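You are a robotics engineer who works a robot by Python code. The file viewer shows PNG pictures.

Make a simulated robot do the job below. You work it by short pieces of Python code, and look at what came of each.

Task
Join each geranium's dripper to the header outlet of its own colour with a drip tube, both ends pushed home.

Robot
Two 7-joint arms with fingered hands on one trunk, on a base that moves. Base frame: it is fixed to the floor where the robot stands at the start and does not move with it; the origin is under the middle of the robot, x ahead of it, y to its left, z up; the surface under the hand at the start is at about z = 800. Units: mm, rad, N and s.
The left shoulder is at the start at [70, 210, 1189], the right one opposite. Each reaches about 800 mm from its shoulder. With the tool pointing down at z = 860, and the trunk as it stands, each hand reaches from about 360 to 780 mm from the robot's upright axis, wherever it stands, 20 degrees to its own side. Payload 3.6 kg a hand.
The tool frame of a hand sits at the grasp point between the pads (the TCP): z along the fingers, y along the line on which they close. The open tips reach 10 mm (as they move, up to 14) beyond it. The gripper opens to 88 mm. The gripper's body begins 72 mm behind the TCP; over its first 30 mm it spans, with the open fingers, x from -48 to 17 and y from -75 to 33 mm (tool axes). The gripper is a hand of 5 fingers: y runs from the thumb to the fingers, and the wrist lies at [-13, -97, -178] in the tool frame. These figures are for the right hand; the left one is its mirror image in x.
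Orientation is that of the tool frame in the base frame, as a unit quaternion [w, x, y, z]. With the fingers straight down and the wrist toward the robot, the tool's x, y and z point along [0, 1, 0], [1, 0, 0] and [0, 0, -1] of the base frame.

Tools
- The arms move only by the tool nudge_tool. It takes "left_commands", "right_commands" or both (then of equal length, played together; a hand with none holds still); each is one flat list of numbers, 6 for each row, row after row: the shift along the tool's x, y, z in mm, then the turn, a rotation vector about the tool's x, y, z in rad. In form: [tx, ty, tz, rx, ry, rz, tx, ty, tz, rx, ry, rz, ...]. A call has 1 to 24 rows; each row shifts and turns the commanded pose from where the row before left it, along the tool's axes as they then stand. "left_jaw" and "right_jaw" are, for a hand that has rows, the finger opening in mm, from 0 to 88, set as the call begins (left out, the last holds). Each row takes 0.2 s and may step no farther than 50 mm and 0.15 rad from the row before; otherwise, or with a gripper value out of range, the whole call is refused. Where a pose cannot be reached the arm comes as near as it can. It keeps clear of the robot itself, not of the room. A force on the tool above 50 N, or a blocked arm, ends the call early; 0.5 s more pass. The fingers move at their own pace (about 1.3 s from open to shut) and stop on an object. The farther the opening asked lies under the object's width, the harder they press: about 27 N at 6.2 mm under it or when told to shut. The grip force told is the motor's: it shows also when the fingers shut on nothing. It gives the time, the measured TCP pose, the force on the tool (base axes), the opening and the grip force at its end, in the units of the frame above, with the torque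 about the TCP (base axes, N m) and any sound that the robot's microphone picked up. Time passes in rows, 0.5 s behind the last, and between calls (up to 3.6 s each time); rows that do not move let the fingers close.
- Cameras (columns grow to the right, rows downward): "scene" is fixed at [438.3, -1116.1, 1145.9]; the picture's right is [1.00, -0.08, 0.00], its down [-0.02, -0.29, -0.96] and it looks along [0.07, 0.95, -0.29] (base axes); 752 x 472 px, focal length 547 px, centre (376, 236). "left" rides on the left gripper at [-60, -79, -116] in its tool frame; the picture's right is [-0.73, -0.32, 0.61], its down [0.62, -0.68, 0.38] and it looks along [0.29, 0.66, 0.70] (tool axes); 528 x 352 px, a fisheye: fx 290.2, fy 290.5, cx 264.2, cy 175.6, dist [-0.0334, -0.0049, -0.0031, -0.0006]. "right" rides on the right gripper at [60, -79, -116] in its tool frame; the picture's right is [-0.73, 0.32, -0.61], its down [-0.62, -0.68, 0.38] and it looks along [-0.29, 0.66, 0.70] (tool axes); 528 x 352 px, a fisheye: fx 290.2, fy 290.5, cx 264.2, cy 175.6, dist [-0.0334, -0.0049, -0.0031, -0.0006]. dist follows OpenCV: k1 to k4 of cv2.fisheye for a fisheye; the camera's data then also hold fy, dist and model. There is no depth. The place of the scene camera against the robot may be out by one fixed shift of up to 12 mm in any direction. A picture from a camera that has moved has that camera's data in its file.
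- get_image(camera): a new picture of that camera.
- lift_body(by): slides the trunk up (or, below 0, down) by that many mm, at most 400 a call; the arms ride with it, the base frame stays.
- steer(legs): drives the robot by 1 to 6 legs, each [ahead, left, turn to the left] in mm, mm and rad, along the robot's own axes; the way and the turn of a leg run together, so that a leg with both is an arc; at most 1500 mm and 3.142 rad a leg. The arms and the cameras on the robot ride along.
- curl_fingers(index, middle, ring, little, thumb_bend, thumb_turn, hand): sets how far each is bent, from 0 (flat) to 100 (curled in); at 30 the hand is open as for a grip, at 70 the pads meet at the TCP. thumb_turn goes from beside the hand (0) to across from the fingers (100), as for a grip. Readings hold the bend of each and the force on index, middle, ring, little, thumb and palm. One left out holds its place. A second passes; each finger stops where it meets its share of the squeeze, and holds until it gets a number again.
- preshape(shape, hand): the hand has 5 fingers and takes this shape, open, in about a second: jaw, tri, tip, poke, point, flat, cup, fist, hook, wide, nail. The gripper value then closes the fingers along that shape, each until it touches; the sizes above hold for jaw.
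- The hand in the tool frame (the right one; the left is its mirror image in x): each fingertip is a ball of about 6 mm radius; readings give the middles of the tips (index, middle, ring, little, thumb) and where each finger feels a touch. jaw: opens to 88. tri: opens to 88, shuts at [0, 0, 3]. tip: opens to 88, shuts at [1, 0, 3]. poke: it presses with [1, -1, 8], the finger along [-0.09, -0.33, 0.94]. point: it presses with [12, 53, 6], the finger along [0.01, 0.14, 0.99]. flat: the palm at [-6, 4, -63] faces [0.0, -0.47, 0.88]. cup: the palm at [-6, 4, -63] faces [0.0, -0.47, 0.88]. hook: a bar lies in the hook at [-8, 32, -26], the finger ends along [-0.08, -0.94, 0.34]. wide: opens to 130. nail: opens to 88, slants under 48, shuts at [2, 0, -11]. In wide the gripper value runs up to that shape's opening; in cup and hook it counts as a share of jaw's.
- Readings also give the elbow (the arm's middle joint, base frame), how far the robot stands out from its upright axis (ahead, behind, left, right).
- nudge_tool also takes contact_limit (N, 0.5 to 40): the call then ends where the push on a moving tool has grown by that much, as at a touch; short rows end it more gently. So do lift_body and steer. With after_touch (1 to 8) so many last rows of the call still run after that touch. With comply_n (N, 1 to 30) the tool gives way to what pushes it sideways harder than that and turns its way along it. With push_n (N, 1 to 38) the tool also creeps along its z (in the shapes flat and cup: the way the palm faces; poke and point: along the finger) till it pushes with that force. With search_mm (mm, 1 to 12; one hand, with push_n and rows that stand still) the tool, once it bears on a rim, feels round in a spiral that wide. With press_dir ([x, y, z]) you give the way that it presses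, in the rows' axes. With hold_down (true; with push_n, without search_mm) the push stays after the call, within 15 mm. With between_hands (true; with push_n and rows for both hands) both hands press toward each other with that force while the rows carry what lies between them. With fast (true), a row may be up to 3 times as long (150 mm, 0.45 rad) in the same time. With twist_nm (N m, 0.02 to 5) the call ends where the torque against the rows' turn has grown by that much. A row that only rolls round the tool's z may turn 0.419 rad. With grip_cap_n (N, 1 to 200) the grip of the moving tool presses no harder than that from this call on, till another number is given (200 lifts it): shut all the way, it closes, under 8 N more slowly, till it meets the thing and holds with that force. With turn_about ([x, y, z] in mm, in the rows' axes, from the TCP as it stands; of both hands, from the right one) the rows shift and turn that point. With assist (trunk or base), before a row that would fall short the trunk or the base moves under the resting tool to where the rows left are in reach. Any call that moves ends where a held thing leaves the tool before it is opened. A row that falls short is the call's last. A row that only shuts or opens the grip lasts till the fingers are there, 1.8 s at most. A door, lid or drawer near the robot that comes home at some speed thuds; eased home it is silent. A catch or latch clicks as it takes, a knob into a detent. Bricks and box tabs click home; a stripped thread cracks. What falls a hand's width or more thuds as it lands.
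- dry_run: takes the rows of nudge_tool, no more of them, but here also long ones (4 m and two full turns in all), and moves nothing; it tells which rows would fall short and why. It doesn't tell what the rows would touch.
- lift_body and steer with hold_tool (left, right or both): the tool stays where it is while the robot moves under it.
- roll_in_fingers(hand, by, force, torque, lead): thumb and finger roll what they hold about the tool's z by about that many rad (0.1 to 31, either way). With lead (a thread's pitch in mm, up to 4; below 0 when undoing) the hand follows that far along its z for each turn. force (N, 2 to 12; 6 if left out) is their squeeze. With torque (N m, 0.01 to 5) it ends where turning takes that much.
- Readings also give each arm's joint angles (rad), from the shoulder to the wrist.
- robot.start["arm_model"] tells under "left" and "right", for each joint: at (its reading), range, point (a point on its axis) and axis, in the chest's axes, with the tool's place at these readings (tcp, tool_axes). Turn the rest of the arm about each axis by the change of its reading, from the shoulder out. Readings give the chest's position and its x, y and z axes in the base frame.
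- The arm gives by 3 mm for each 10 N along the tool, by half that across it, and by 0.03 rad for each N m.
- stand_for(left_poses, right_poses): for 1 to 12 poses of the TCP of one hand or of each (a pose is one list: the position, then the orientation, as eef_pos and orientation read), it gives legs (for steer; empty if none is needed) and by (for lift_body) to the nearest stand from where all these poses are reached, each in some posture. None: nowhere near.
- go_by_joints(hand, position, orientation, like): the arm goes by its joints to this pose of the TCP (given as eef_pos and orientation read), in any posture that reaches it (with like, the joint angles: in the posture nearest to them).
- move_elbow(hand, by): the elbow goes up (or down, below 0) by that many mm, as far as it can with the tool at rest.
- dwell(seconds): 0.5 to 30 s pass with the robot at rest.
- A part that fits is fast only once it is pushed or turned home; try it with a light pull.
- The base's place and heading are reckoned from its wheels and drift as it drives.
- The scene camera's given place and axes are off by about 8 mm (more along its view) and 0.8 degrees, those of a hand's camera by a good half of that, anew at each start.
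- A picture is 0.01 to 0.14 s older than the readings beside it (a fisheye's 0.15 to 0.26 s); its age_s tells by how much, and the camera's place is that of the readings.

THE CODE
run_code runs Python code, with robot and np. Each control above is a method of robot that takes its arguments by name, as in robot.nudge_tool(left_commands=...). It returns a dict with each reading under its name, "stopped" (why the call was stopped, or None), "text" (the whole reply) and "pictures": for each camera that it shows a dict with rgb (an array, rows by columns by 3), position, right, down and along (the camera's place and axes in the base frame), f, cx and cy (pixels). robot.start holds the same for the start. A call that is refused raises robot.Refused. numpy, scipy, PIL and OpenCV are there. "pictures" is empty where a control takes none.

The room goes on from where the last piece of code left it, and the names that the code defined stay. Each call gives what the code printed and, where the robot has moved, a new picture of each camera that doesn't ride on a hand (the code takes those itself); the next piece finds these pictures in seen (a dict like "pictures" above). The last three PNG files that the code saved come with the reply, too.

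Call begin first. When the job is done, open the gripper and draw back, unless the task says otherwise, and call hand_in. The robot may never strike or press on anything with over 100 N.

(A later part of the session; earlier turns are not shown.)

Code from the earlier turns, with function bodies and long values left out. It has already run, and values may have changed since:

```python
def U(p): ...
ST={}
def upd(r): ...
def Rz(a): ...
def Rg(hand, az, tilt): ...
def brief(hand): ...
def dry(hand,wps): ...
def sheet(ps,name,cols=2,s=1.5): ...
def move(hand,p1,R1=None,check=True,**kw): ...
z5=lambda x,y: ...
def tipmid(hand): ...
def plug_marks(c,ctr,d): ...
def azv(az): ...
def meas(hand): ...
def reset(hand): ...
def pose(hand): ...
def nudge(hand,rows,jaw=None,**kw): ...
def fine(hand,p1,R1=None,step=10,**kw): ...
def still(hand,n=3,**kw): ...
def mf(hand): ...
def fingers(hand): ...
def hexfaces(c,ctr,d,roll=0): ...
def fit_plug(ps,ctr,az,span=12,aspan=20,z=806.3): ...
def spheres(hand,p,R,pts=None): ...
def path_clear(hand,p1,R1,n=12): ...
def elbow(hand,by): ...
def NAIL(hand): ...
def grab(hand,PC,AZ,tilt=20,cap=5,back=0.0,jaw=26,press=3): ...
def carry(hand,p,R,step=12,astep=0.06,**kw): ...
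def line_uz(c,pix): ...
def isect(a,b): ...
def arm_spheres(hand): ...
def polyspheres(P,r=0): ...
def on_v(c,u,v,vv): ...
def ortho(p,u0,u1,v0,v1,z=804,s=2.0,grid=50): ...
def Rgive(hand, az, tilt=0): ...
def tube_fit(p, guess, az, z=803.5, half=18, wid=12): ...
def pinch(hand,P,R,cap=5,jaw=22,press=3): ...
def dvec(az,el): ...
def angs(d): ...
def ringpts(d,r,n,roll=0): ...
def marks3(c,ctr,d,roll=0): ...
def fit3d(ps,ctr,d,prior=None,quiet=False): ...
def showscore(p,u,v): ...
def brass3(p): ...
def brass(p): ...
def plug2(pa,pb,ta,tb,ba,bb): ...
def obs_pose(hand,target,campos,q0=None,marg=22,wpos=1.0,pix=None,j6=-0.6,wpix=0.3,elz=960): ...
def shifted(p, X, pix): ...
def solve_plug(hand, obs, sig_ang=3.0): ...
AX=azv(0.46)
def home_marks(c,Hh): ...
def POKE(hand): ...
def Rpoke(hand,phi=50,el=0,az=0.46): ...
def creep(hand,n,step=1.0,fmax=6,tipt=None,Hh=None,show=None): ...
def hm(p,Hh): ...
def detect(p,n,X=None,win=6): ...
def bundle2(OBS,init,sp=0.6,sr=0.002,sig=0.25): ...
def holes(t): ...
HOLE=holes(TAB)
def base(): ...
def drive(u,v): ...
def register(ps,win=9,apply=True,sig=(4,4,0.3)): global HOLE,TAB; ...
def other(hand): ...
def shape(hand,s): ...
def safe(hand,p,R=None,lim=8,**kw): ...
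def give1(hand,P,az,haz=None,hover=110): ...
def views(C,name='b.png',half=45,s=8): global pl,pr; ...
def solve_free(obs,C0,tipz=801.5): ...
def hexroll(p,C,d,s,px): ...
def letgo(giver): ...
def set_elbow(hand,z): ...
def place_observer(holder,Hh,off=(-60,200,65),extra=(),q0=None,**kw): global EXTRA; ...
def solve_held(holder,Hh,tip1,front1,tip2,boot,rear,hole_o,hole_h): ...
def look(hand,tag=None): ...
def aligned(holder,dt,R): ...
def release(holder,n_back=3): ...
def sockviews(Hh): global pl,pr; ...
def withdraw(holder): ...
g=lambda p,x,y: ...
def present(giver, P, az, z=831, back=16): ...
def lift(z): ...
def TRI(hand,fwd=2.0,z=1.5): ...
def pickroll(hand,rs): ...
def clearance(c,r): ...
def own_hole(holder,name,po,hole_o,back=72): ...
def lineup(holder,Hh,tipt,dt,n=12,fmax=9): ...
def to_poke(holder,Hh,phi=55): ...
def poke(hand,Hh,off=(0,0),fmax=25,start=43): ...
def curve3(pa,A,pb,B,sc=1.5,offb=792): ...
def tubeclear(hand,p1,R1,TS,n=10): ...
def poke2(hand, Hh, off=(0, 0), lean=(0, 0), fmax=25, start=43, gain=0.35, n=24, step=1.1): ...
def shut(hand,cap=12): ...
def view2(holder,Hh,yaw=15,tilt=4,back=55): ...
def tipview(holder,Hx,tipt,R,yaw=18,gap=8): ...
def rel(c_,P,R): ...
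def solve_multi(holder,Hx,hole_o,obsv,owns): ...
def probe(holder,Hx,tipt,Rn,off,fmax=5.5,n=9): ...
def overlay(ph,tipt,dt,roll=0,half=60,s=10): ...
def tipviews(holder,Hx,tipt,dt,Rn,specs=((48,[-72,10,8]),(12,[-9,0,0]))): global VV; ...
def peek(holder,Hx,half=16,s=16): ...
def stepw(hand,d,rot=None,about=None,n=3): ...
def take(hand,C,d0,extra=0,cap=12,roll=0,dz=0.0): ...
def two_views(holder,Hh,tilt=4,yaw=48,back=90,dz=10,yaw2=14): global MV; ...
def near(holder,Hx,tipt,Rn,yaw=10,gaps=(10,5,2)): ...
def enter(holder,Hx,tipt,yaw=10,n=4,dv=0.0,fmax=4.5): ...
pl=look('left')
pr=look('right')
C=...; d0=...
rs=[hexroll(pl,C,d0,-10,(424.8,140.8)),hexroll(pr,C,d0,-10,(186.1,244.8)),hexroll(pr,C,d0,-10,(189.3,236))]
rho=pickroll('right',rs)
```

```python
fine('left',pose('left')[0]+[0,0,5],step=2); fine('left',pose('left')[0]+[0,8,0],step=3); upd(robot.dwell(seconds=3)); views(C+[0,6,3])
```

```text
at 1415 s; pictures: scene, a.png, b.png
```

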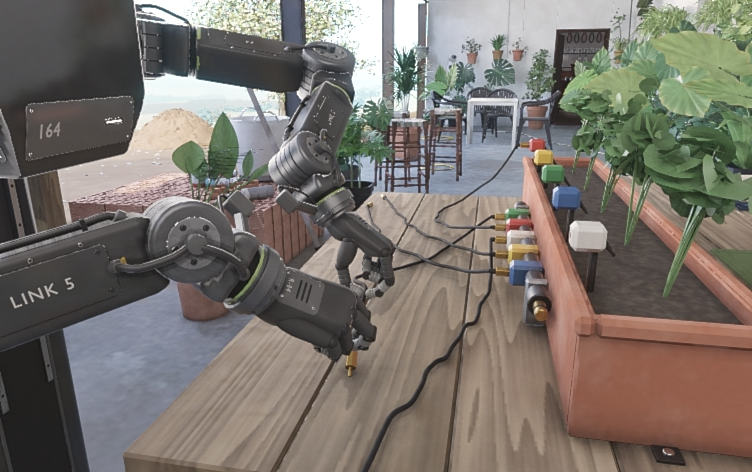

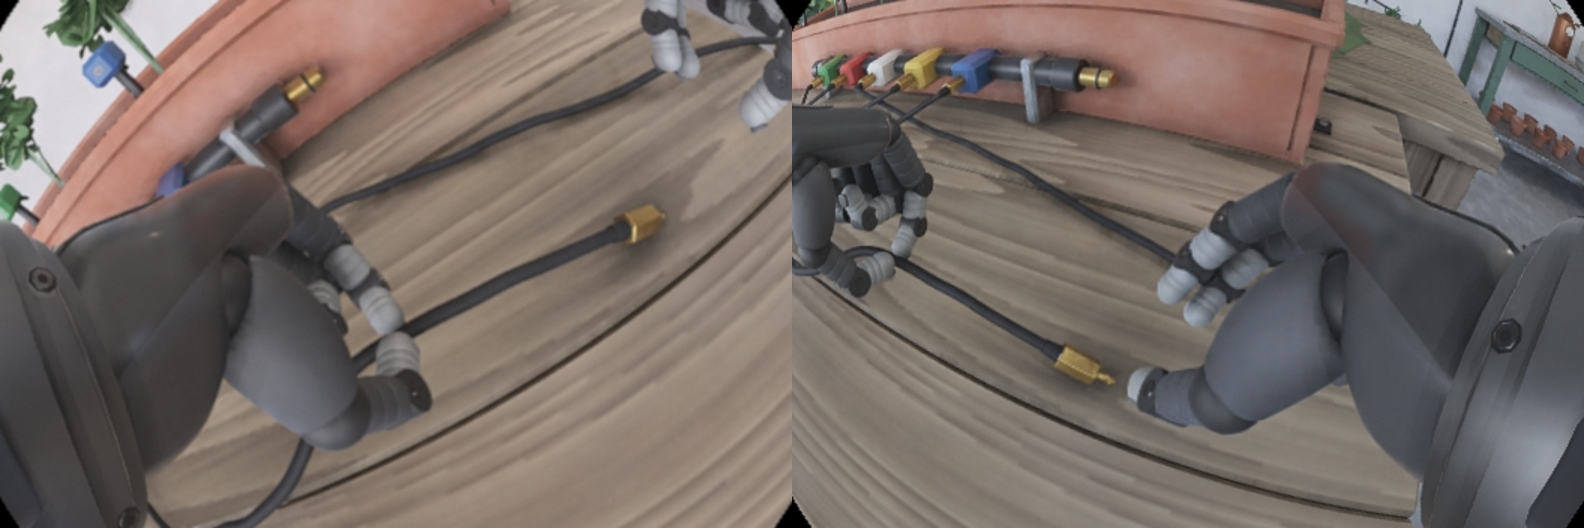

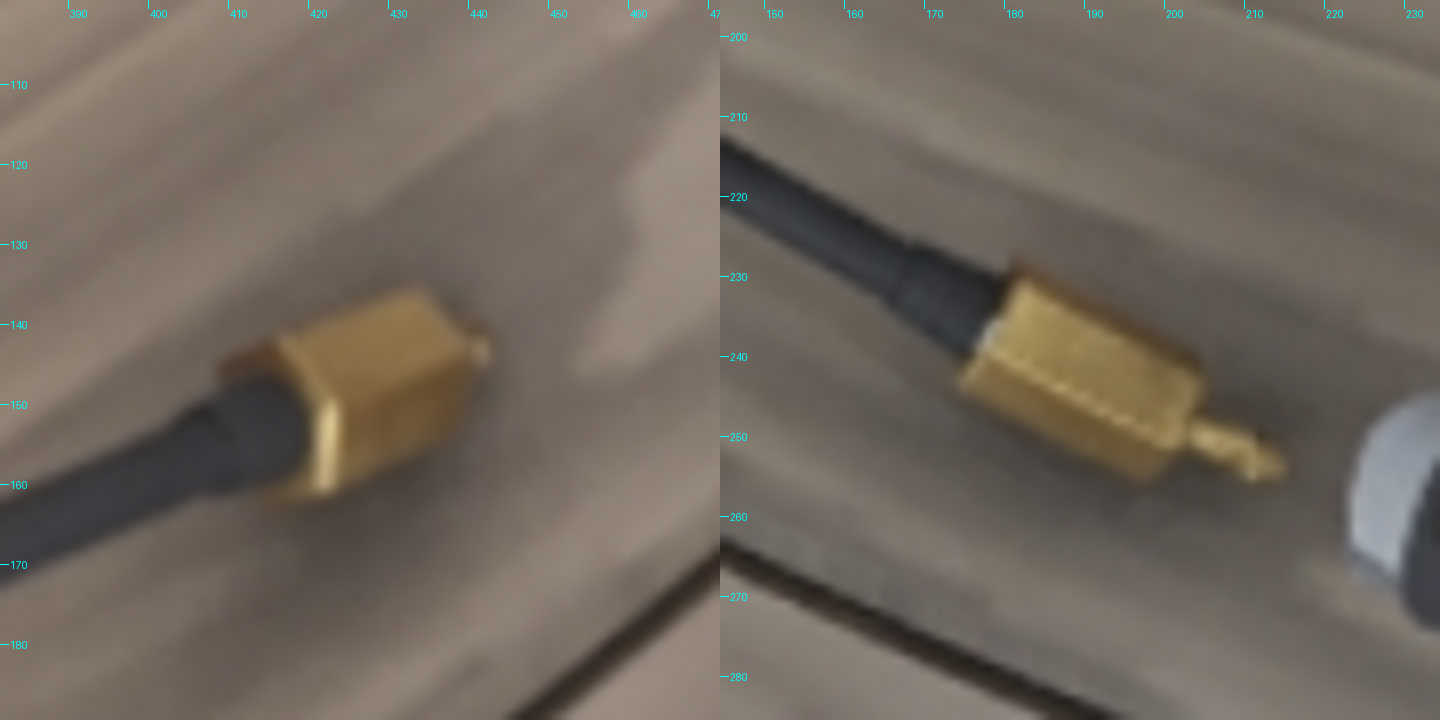

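```python
C,d0=solve_free([(pl,21,(441.3,142.9)),(pl,-18.5,(406.5,155.4)),(pl,-10,(415.5,152.9)),(pr,21,(213.9,253.9)),(pr,-18.5,(167.4,230.1)),(pr,-10,(178.1,235.4))],C)
rs=[hexroll(pl,C,d0,-10,(422.5,149.9)),hexroll(pr,C,d0,-10,(177.3,238.9)),hexroll(pr,C,d0,-10,(181.8,230.5))]; print(rs); rho=pickroll('right',rs); print(rho)
```

```text
C [ 566.6 -399.8  810.6] az/el [-83.  -30.8] res [-0.  -0.6  0.5  0.5 -0.1 -0.3  0.2  0.6 -0.1 -0.6 -0.6 -0.2 -1.1]
[(np.float64(10.0), np.float64(0.4)), (np.float64(16.0), np.float64(0.0)), (np.float64(18.0), np.float64(0.4))]
corner at 15, roll -15
-12.0
at 1415 s; pictures: none, as the robot has not moved
```

```python
fine('left',pose('left')[0]+[0,0,6],step=2); fine('left',pose('left')[0]+[0,4,0],step=2); upd(robot.dwell(seconds=3)); views(C+[0,4,3])
```

```text
at 1420 s; pictures: scene, a.png, b.png
```

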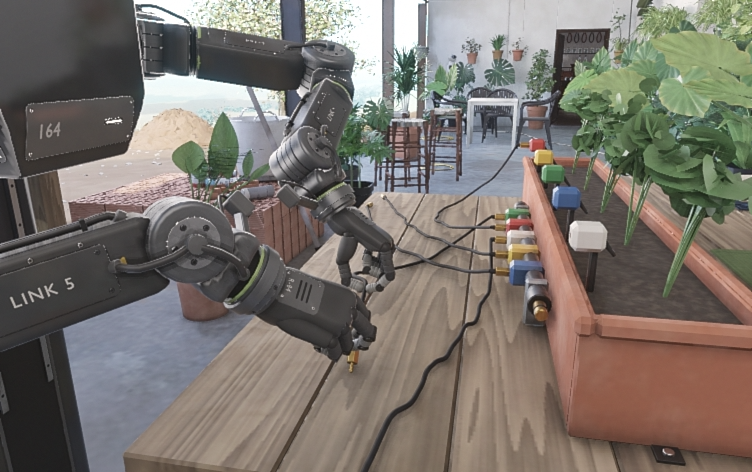

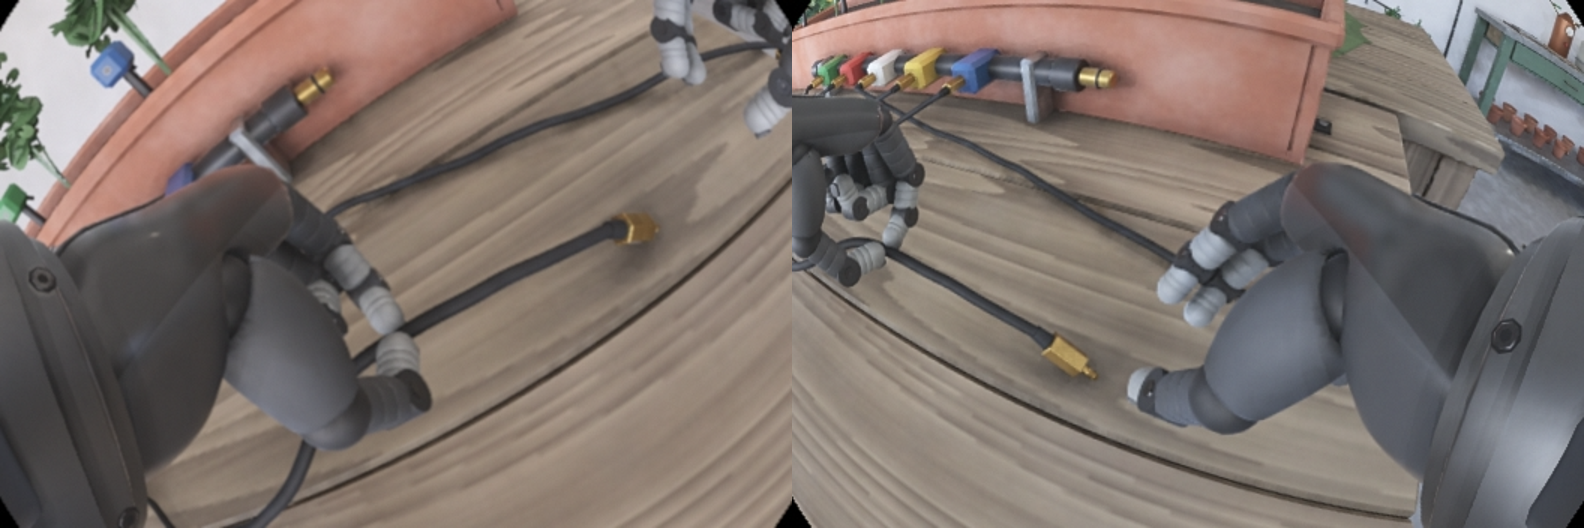

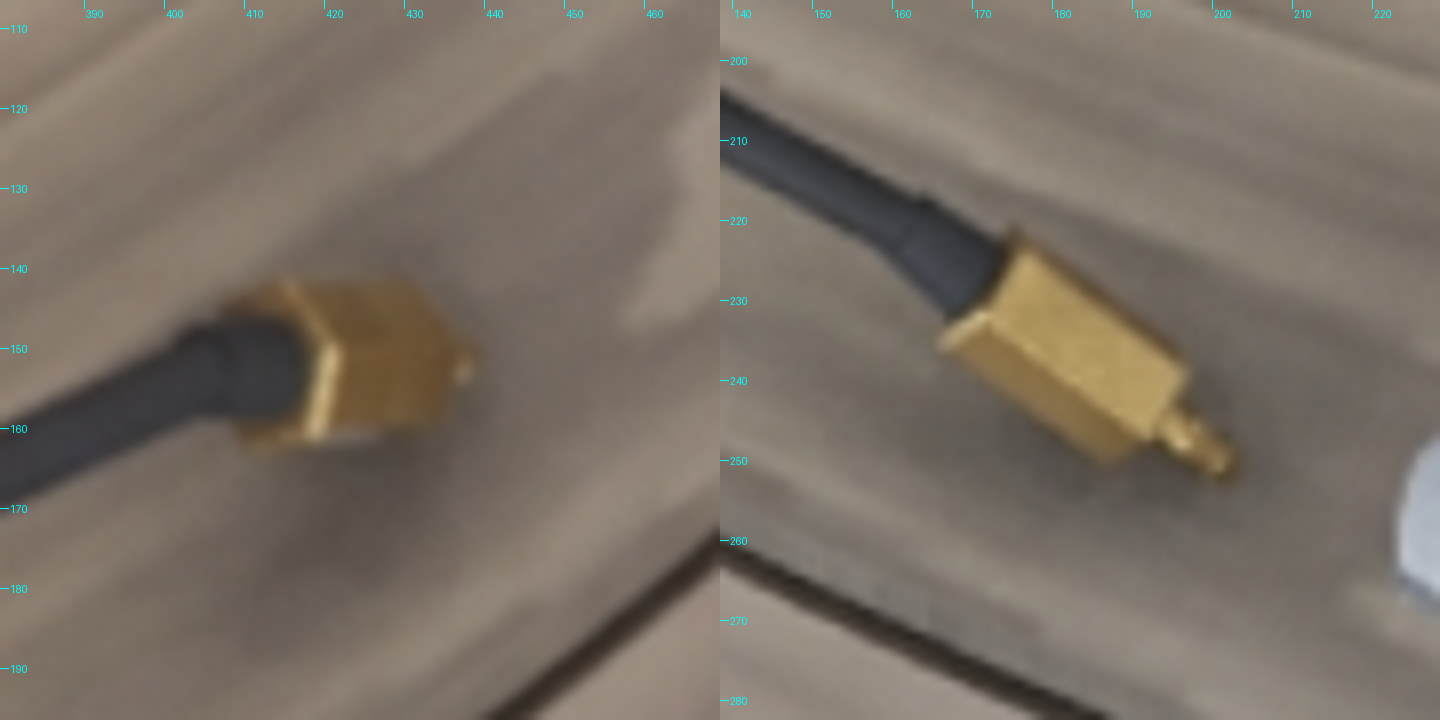

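```python
C,d0=solve_free([(pl,21,(437.6,152.1)),(pl,-18.5,(404.5,153)),(pl,-10,(413.4,152.5)),(pr,21,(202,250.6)),(pr,-18.5,(161.6,221)),(pr,-10,(170.8,228.5))],C)
rs=[hexroll(pl,C,d0,-10,(420.8,150.5)),hexroll(pr,C,d0,-10,(171.6,231.6)),hexroll(pr,C,d0,-10,(176.3,224))]; print(rs); rho=pickroll('right',rs); print(rho)
el=angs(d0)[1]
assert -47<el<-34
take('right',C,d0,extra=4 if el>-42 else 6,roll=rho); views(C+[0,0,8])
```

```text
C [ 566.9 -393.4  814.9] az/el [-86.9 -43.3] res [-0.1 -0.1  1.   0.4 -0.   0.5  0.6  0.6 -0.2 -0.9 -0.2 -1.2 -0.6]
[(np.float64(8.0), np.float64(1.1)), (np.float64(12.0), np.float64(0.5)), (np.float64(18.0), np.float64(0.3))]
corner at 13, roll -17
-12.0
right t 1423.7 p [ 567.6 -392.5  817.4] F [-0.1  0.3  0.2] open 26.9 grip 0.1 q [ 0.48  0.65 -0.79  1.76  1.   -0.9   0.74] stop None
  tips [8.3, 9.7, 2.9] [1.3, -10.1, 1.2] ff [5.0, 6.2, 0.1, 0.0, 11.1, 0.0] open 7.7 grip 12.1
[-6.9, 7.8, 3.2] [[7.8, 6.2, 1.3], [-7.1, 4.6, 2.8], None, None, [-0.6, -6.7, 3.0]]
  tips [8.3, 9.7, 2.9] [1.3, -10.1, 1.2] ff [5.2, 6.1, 0.0, 0.0, 11.2, 0.0] open 7.7 grip 11.9
[[7.8, 5.3, 1.6], [-7.3, 5.1, 3.5], None, None, [-0.5, -6.7, 2.4]]
at 1428 s; pictures: scene, a.png, b.png
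```

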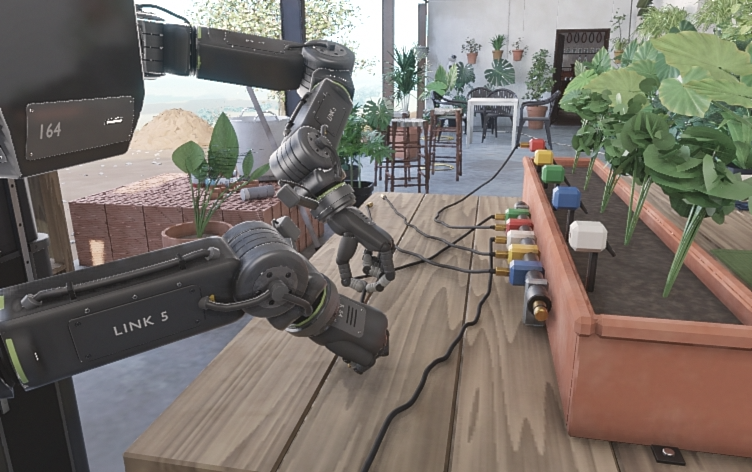

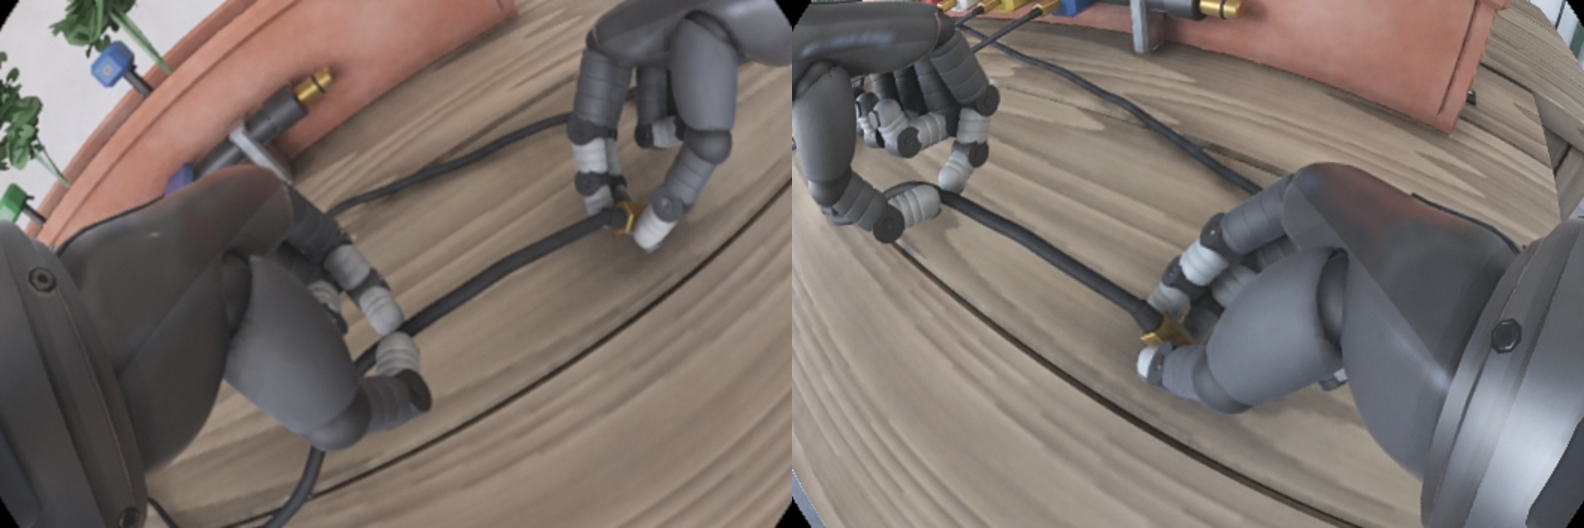

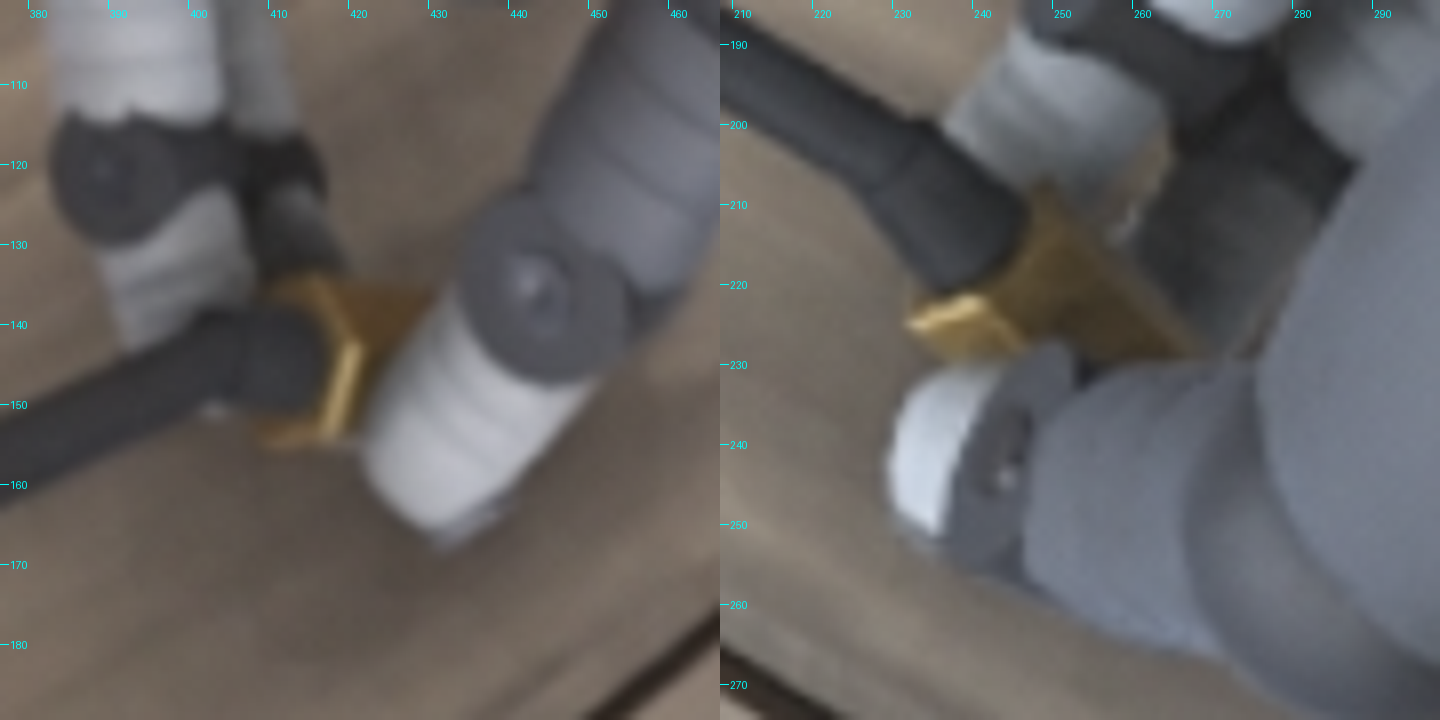

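```python
letgo('left'); b=base()[0]
move('left',[b[0]+490,b[1]+230,980],Rg('left',45,10),quiet=True); set_elbow('left',1070)
carry('right',[572,-390,865],Rg('right',-70,-15),quiet=True)
carry('right',[590,-395,915],Rg('right',-30,4),quiet=True)
set_elbow('right',1060)
lift(1240); fingers('right'); brief('right')
drive(120,-130); fingers('right'); brief('right')
pl=look('left'); pr=look('right'); sheet([pl,pr],'a.png',2,1.5)
```

```text
elbow [ 270.  146. 1070.] [ 0.71  1.07 -0.61  2.12  1.16 -1.24 -0.03] None
  tips [7.4, 9.5, 3.0] [-0.2, -9.3, 2.1] ff [5.0, 6.7, 0.0, 0.1, 11.8, 0.1] open 7.6 grip 11.6
  tips [7.4, 9.5, 3.0] [-0.2, -9.3, 2.1] ff [5.1, 6.7, 0.1, 0.1, 11.6, 0.0] open 7.6 grip 12.2
elbow [ 369. -716. 1066.] [ 1.06  0.72 -1.19  1.86  1.15 -1.05 -0.  ] None
chest [  78. -327. 1239.] None
  tips [7.4, 9.5, 3.0] [1.6, -9.1, 1.9] ff [4.8, 6.4, 0.0, 0.0, 10.9, 0.0] open 7.2 grip 11.7
right t 1444.2 p [ 588.8 -394.3  975.7] F [ 0.5  0.5 -1.2] open 7.2 grip 11.7 q [ 1.08  0.72 -1.21  1.86  1.15 -1.05  0.  ] stop None
base [ 124.7 -130.5] -0.005 None
  tips [7.4, 9.5, 3.0] [0.0, -9.7, 2.5] ff [5.5, 6.3, 0.0, 0.1, 11.8, 0.1] open 7.2 grip 11.9
right t 1449.3 p [ 636.3 -204.3  975.9] F [ 0.7 -0.3 -0.3] open 7.2 grip 11.9 q [ 1.08  0.72 -1.21  1.86  1.15 -1.05  0.  ] stop None
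at 1449 s; pictures: scene, a.png
```

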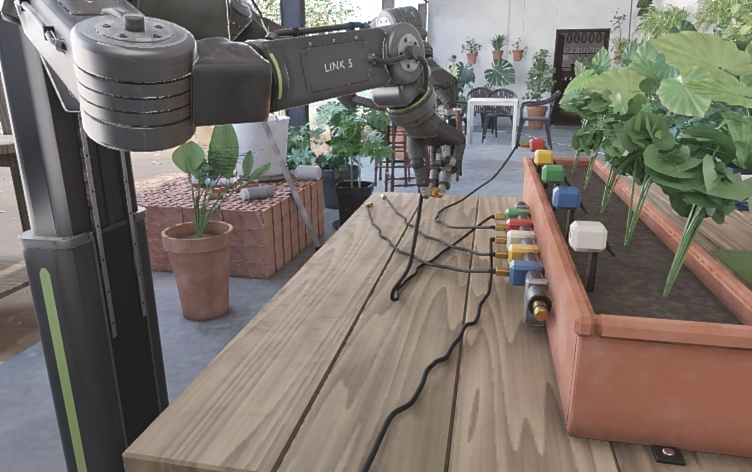

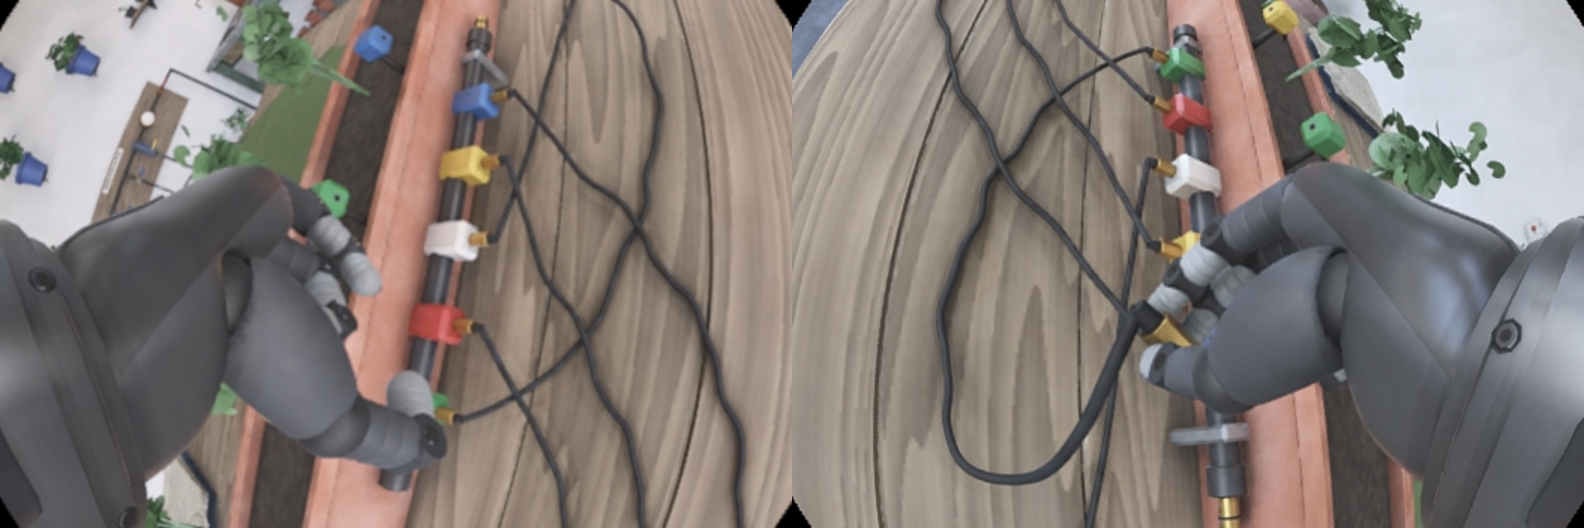

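```python
drive(137,78); fingers('right'); brief('right')
carry('right',[680,-5,980],Rg('right',-10,4),quiet=True)
pl=look('left'); pr=look('right'); register([pl,pr]); sheet([pl,pr],'a.png',2,1.5); print(HOLE['dG']); brief('right'); brief('left')
Hh=HOLE['dG']; p,R=place_observer('right',Hh,off=(-70,200,50))
```

```text
base [139.7  73. ] 0.004 None
  tips [7.4, 9.5, 3.0] [0.5, -9.7, 2.2] ff [5.2, 6.2, 0.1, 0.0, 11.4, 0.0] open 7.1 grip 11.6
right t 1454.7 p [648.5  10.1 977.1] F [ 0.7 -0.1 -0.2] open 7.1 grip 11.6 q [ 1.08  0.72 -1.21  1.86  1.15 -1.05  0.  ] stop None
  tips [7.4, 9.5, 3.0] [0.5, -9.7, 2.2] ff [5.2, 6.2, 0.0, 0.0, 11.4, 0.1] open 7.1 grip 12.6
register ['dY', 'dG'] shift [ 6.7  -0.09  0.05] res 2.4
[805.726 -13.524 970.   ]
right t 1456.5 p [680.8  -5.4 979.4] F [-0.9 -0.2 -0.7] open 7.1 grip 12.6 q [ 1.12  0.66 -1.16  1.58  1.52 -1.11 -0.65] stop None
left t 1456.5 p [ 621.2  311.2 1039.9] F [-0.4  0.5 -0.1] open 35.7 grip 0.1 q [ 0.71  1.07 -0.61  2.12  1.16 -1.25 -0.03] stop None
obs left tcp [ 823.   85. 1048.] cam-target [-77. 209.  49.] uv [357.  94.] elbow [ 444.  364. 1059.] q [ 0.84  0.3  -0.68  1.23  1.69 -0.66 -2.08] pen 1
(22, 64) every row is in reach
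at 1456 s; pictures: scene, a.png
```

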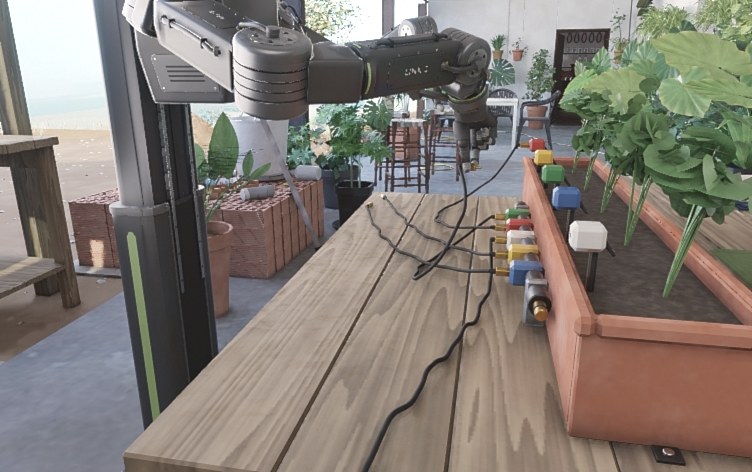

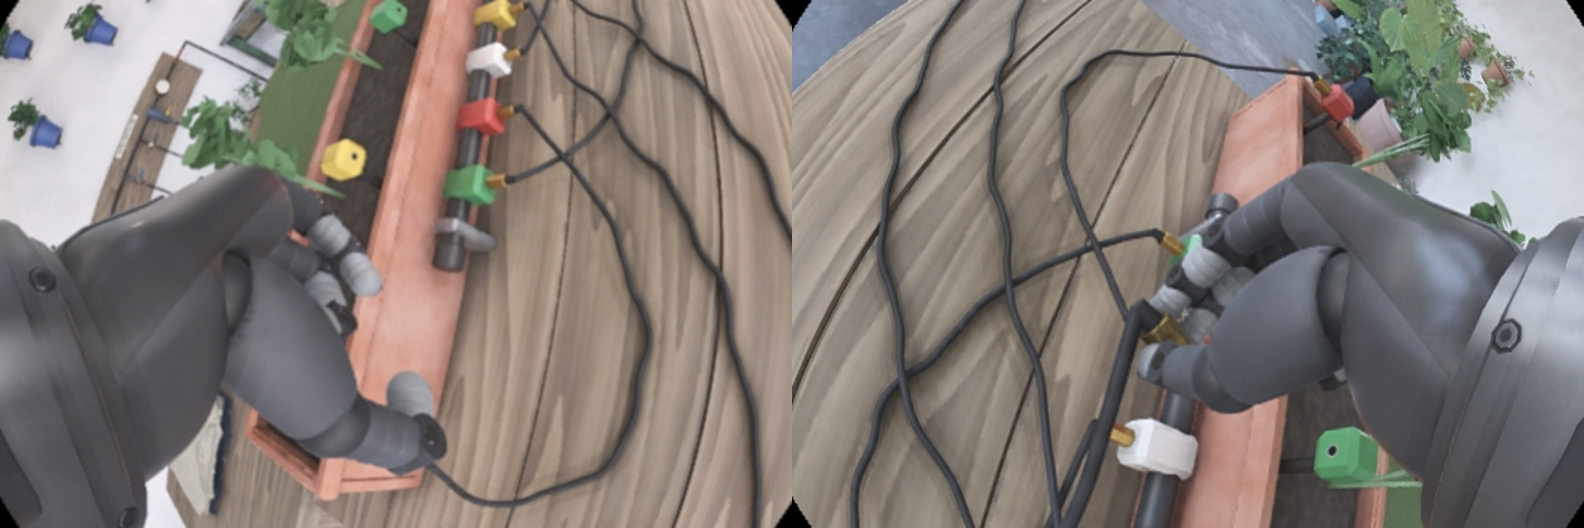

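```python
move('left',p,R,quiet=True); brief('left')
two_views('right',Hh,back=100)
```

```text
left t 1459.4 p [ 827.2   83.8 1050. ] F [-1.   0.2  0.4] open 35.7 grip 0.1 q [ 0.89  0.34 -0.76  1.23  1.78 -0.61 -2.09] stop None
   err 5.0 mm 0.3 deg
left t 1459.4 p [ 827.2   83.8 1050. ] F [-1.   0.2  0.4] open 35.7 grip 0.1 q [ 0.89  0.34 -0.76  1.23  1.78 -0.61 -2.09] stop None
right t 1467.2 p [755.8 -13.1 973.8] F [ 0.3 -1.1 -0.2] open 7.1 grip 11.9 q [ 1.55  0.32 -1.92  0.78  2.48 -1.19 -1.62] stop None
  tips [5.7, 9.8, 3.3] [0.5, -9.7, 2.2] ff [4.9, 6.5, 0.0, 0.0, 11.5, 0.0] open 7.1 grip 11.9
at 1467 s; pictures: scene, b.png, a.png
```

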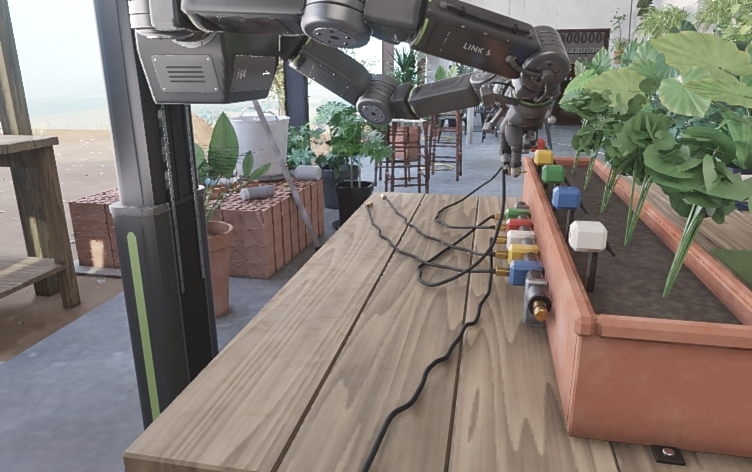

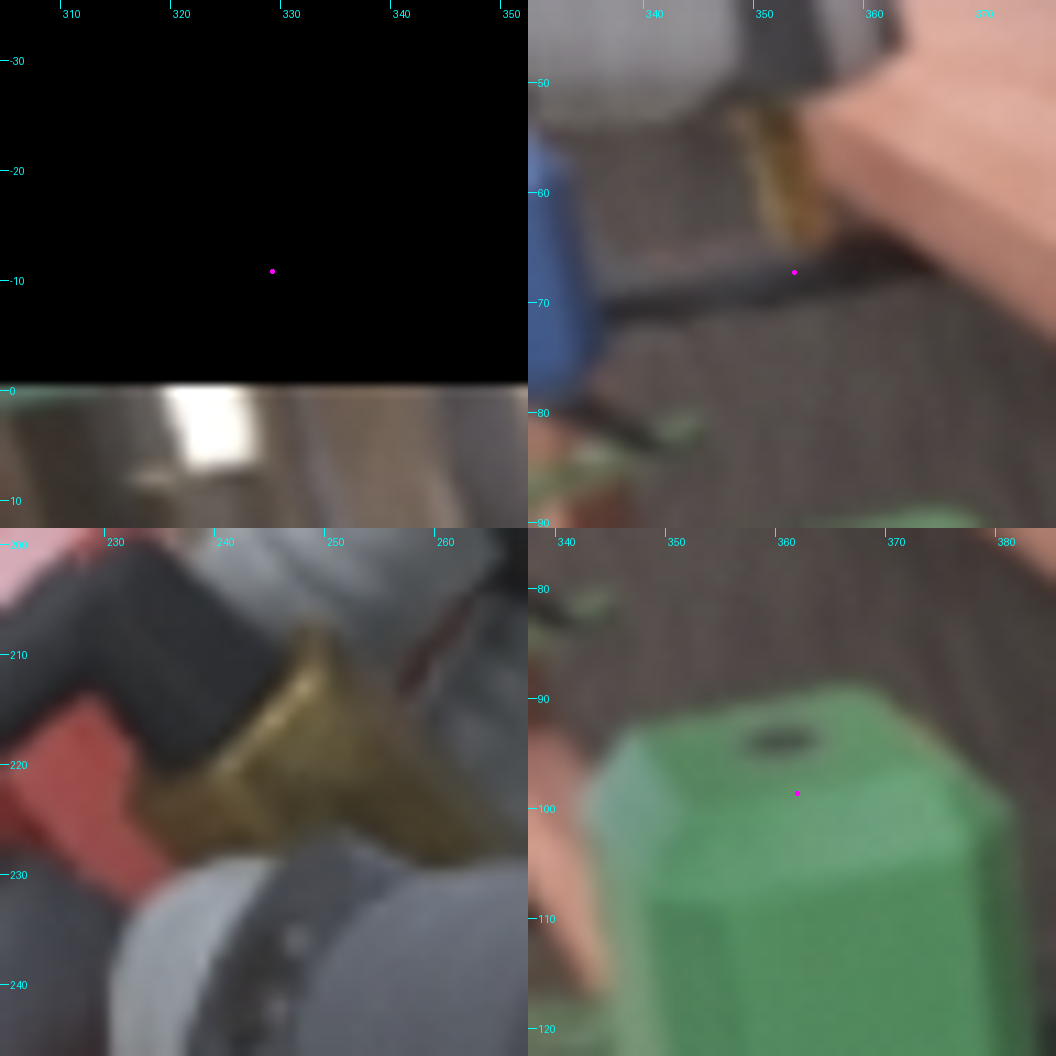

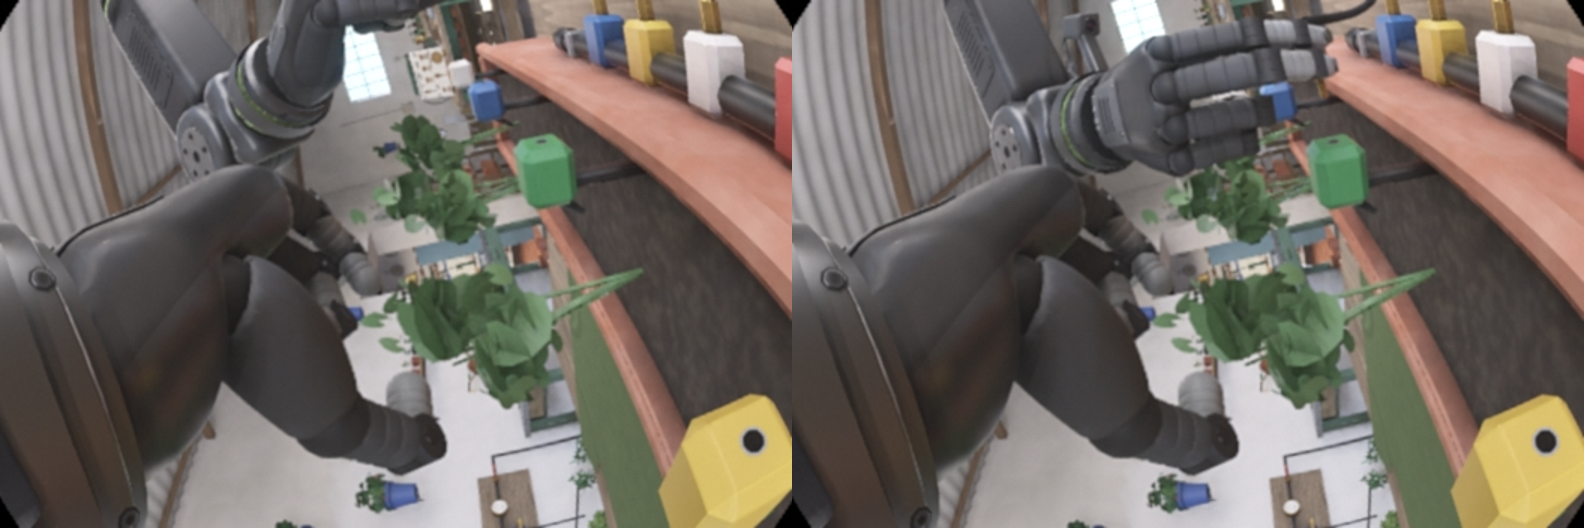

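```python
safe('right',Hh+[-90,0,8],Rg('right',10,4),lim=0,step=12,astep=0.08,quiet=True)
Hh=Hh+[-3.5,0,0]; HOLE['dG']=Hh
p,R=place_observer('right',Hh,off=(-70,200,50),pix=(350,160),q0=ST['left_joint angles'],wpix=0.5)
```

```text
obs left tcp [ 818.   85. 1031.] cam-target [-82. 208.  54.] uv [359. 126.] elbow [ 458.  367. 1083.] q [ 0.93  0.33 -0.79  1.11  1.87 -0.72 -1.86] pen 1
(17, 46) every row is in reach
at 1469 s; pictures: scene
```

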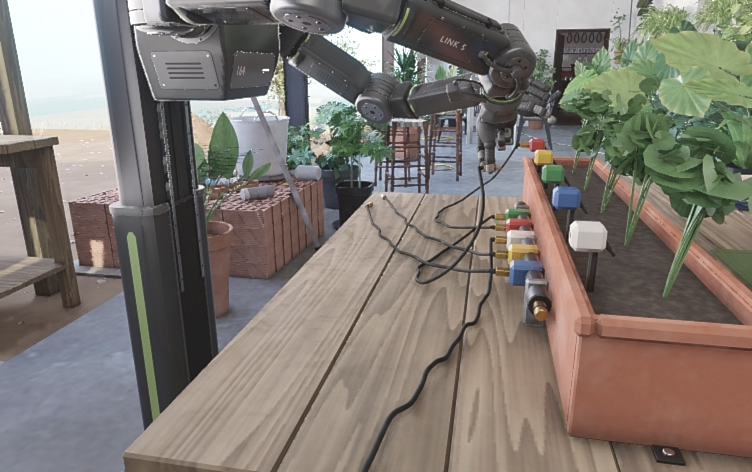

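```python
move('left',p,R,quiet=True,step=8); brief('left')
two_views('right',Hh,back=95,tilt=6)
```

```text
left t 1469.7 p [ 816.3   85.3 1030.2] F [-0.8  0.2  0.6] open 35.7 grip 0.0 q [ 0.91  0.33 -0.77  1.15  1.83 -0.72 -1.83] stop None
right t 1476.7 p [752.1 -13.  974.3] F [-0.5 -0.4  0.6] open 7.1 grip 12.0 q [ 1.53  0.35 -1.88  0.85  2.44 -1.13 -1.62] stop None
  tips [5.7, 9.8, 3.3] [1.2, -9.7, 1.8] ff [4.9, 6.5, 0.1, 0.0, 11.3, 0.0] open 7.1 grip 12.0
at 1477 s; pictures: scene, b.png, a.png
```

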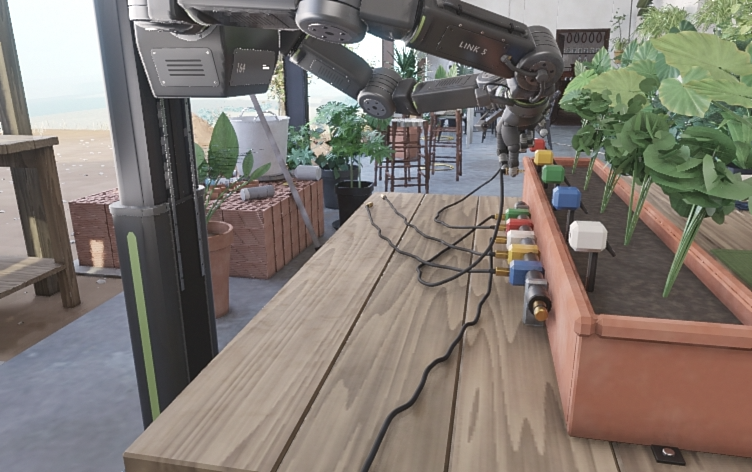

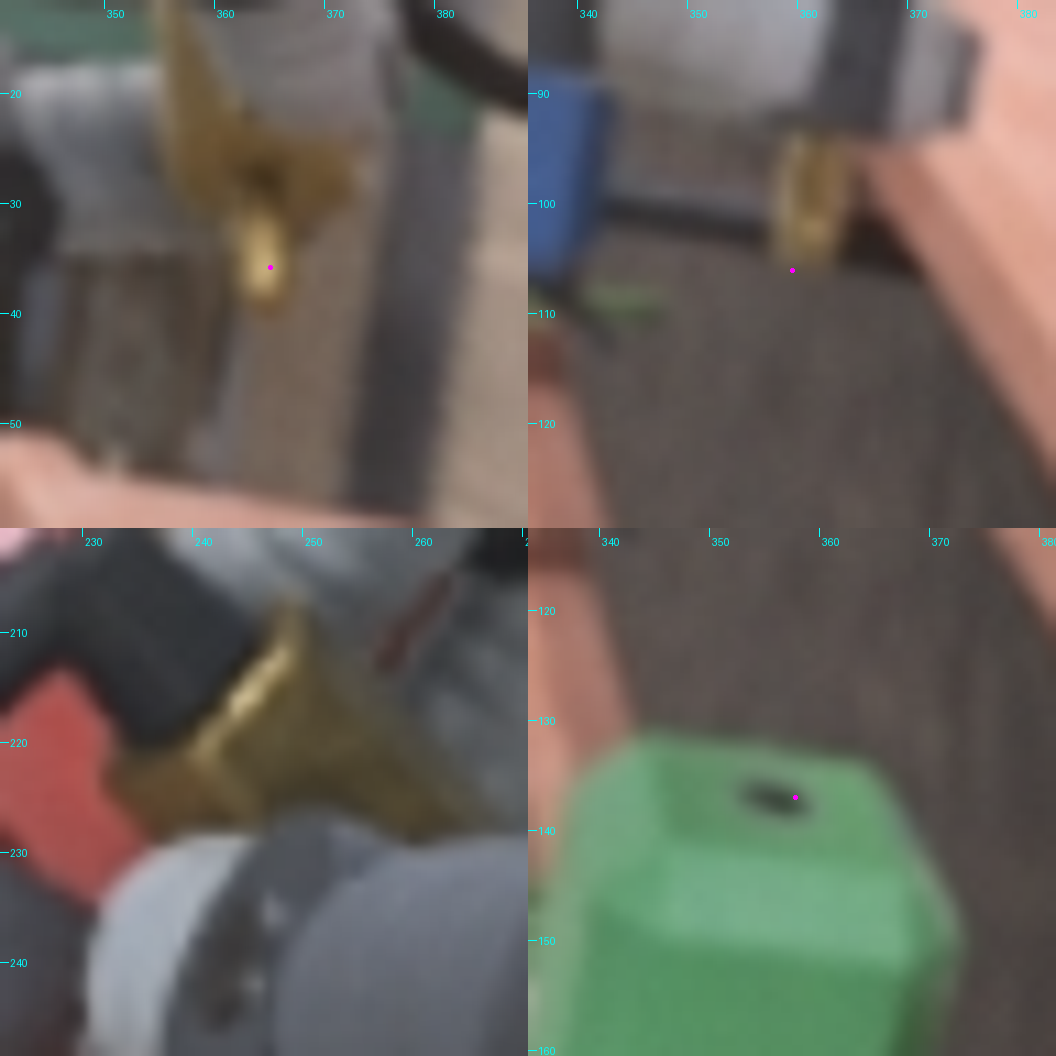

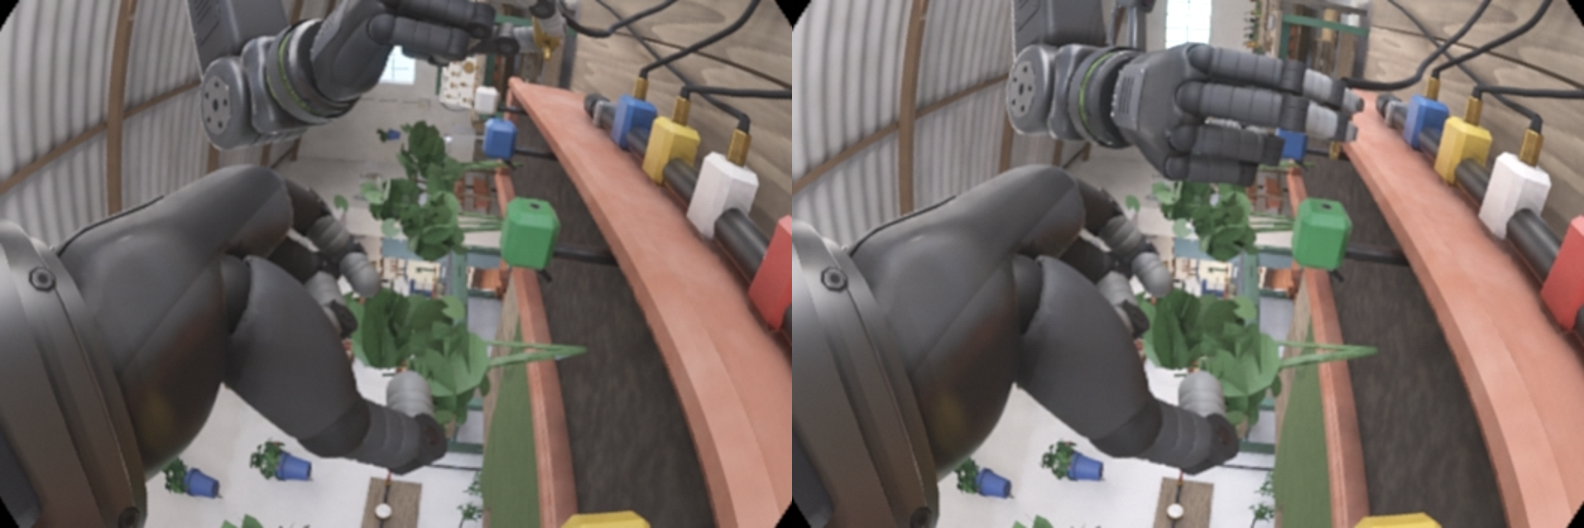

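```python
hole_o=(356.0,137.3)
safe('right',Hh+[-72,0,3],Rg('right',0,6),lim=0,step=12,astep=0.08,quiet=True)
Hx=own_hole('right','dG',MV[1][0],hole_o)
tipt,dt,co=solve_held('right',Hx,(364.6,39.3),(364.6,27.7),(360.7,105.5),(230.1,204.6),(240.8,215.5),hole_o,None)
Rn=aligned('right',dt,pose('right')[1])
R2=Rz(8)@Rn; print(dry('right',[(Hx-20*AX-R2@tipt,R2),(Hx-R2@tipt,R2),(Hx+12*AX-Rn@tipt,Rn)]))
```

```text
hole by both [-0.2 -0.9 -0.1] [0.8 0.8]
in tool: C [-0.9 -1.1  1. ] tip [-21.6  -3.2   3.9] yaw/pitch [-5.6  8.2] res [ 0.9 -0.1 -0.6  0.4 -0.3 -0.4 -0.3  0.2 -0.4 -0.1]
observer shift [-1.  -0.1 -1.3] own shift [0. 0. 0.] meas-est [0.3 0.3 0.8]
every row is in reach
right fingertips at the last pose, as now bent (base frame): [[753.0, -220.0, 966.0], [766.0, -224.0, 967.0], [769.0, -237.0, 1027.0], [778.0, -240.0, 1033.0], [755.0, -241.0, 968.0]]
at 1479 s; pictures: scene
```

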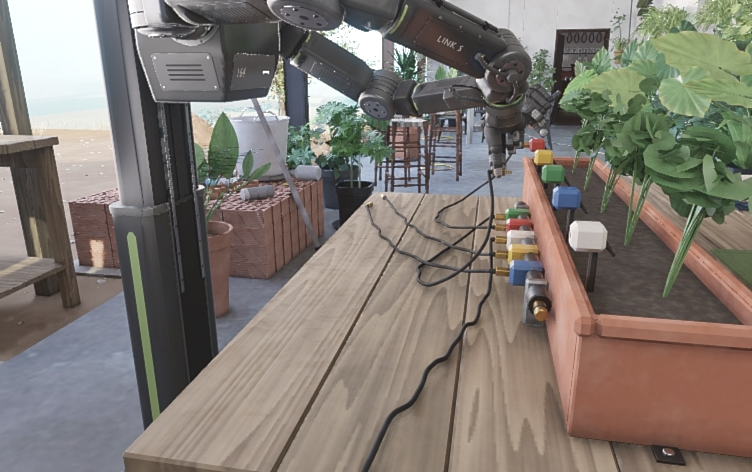

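```python
near('right',Hx,tipt,Rn,yaw=6)
```

```text
[-10.3  -0.4  -0.1] [-0.3 -0.1  0. ]
[-5.2 -0.4 -0.3] [ 0.3 -0.2 -0.2]
[-2.3 -0.1  0.5] [-0.2 -0.1 -0.3]
right t 1485.9 p [777.7 -16.  971.2] F [ 0.6  0.1 -0.4] open 7.1 grip 12.3 q [ 1.5   0.31 -1.81  0.72  2.39 -1.15 -1.64] stop None
at 1486 s; pictures: scene, b.png
```

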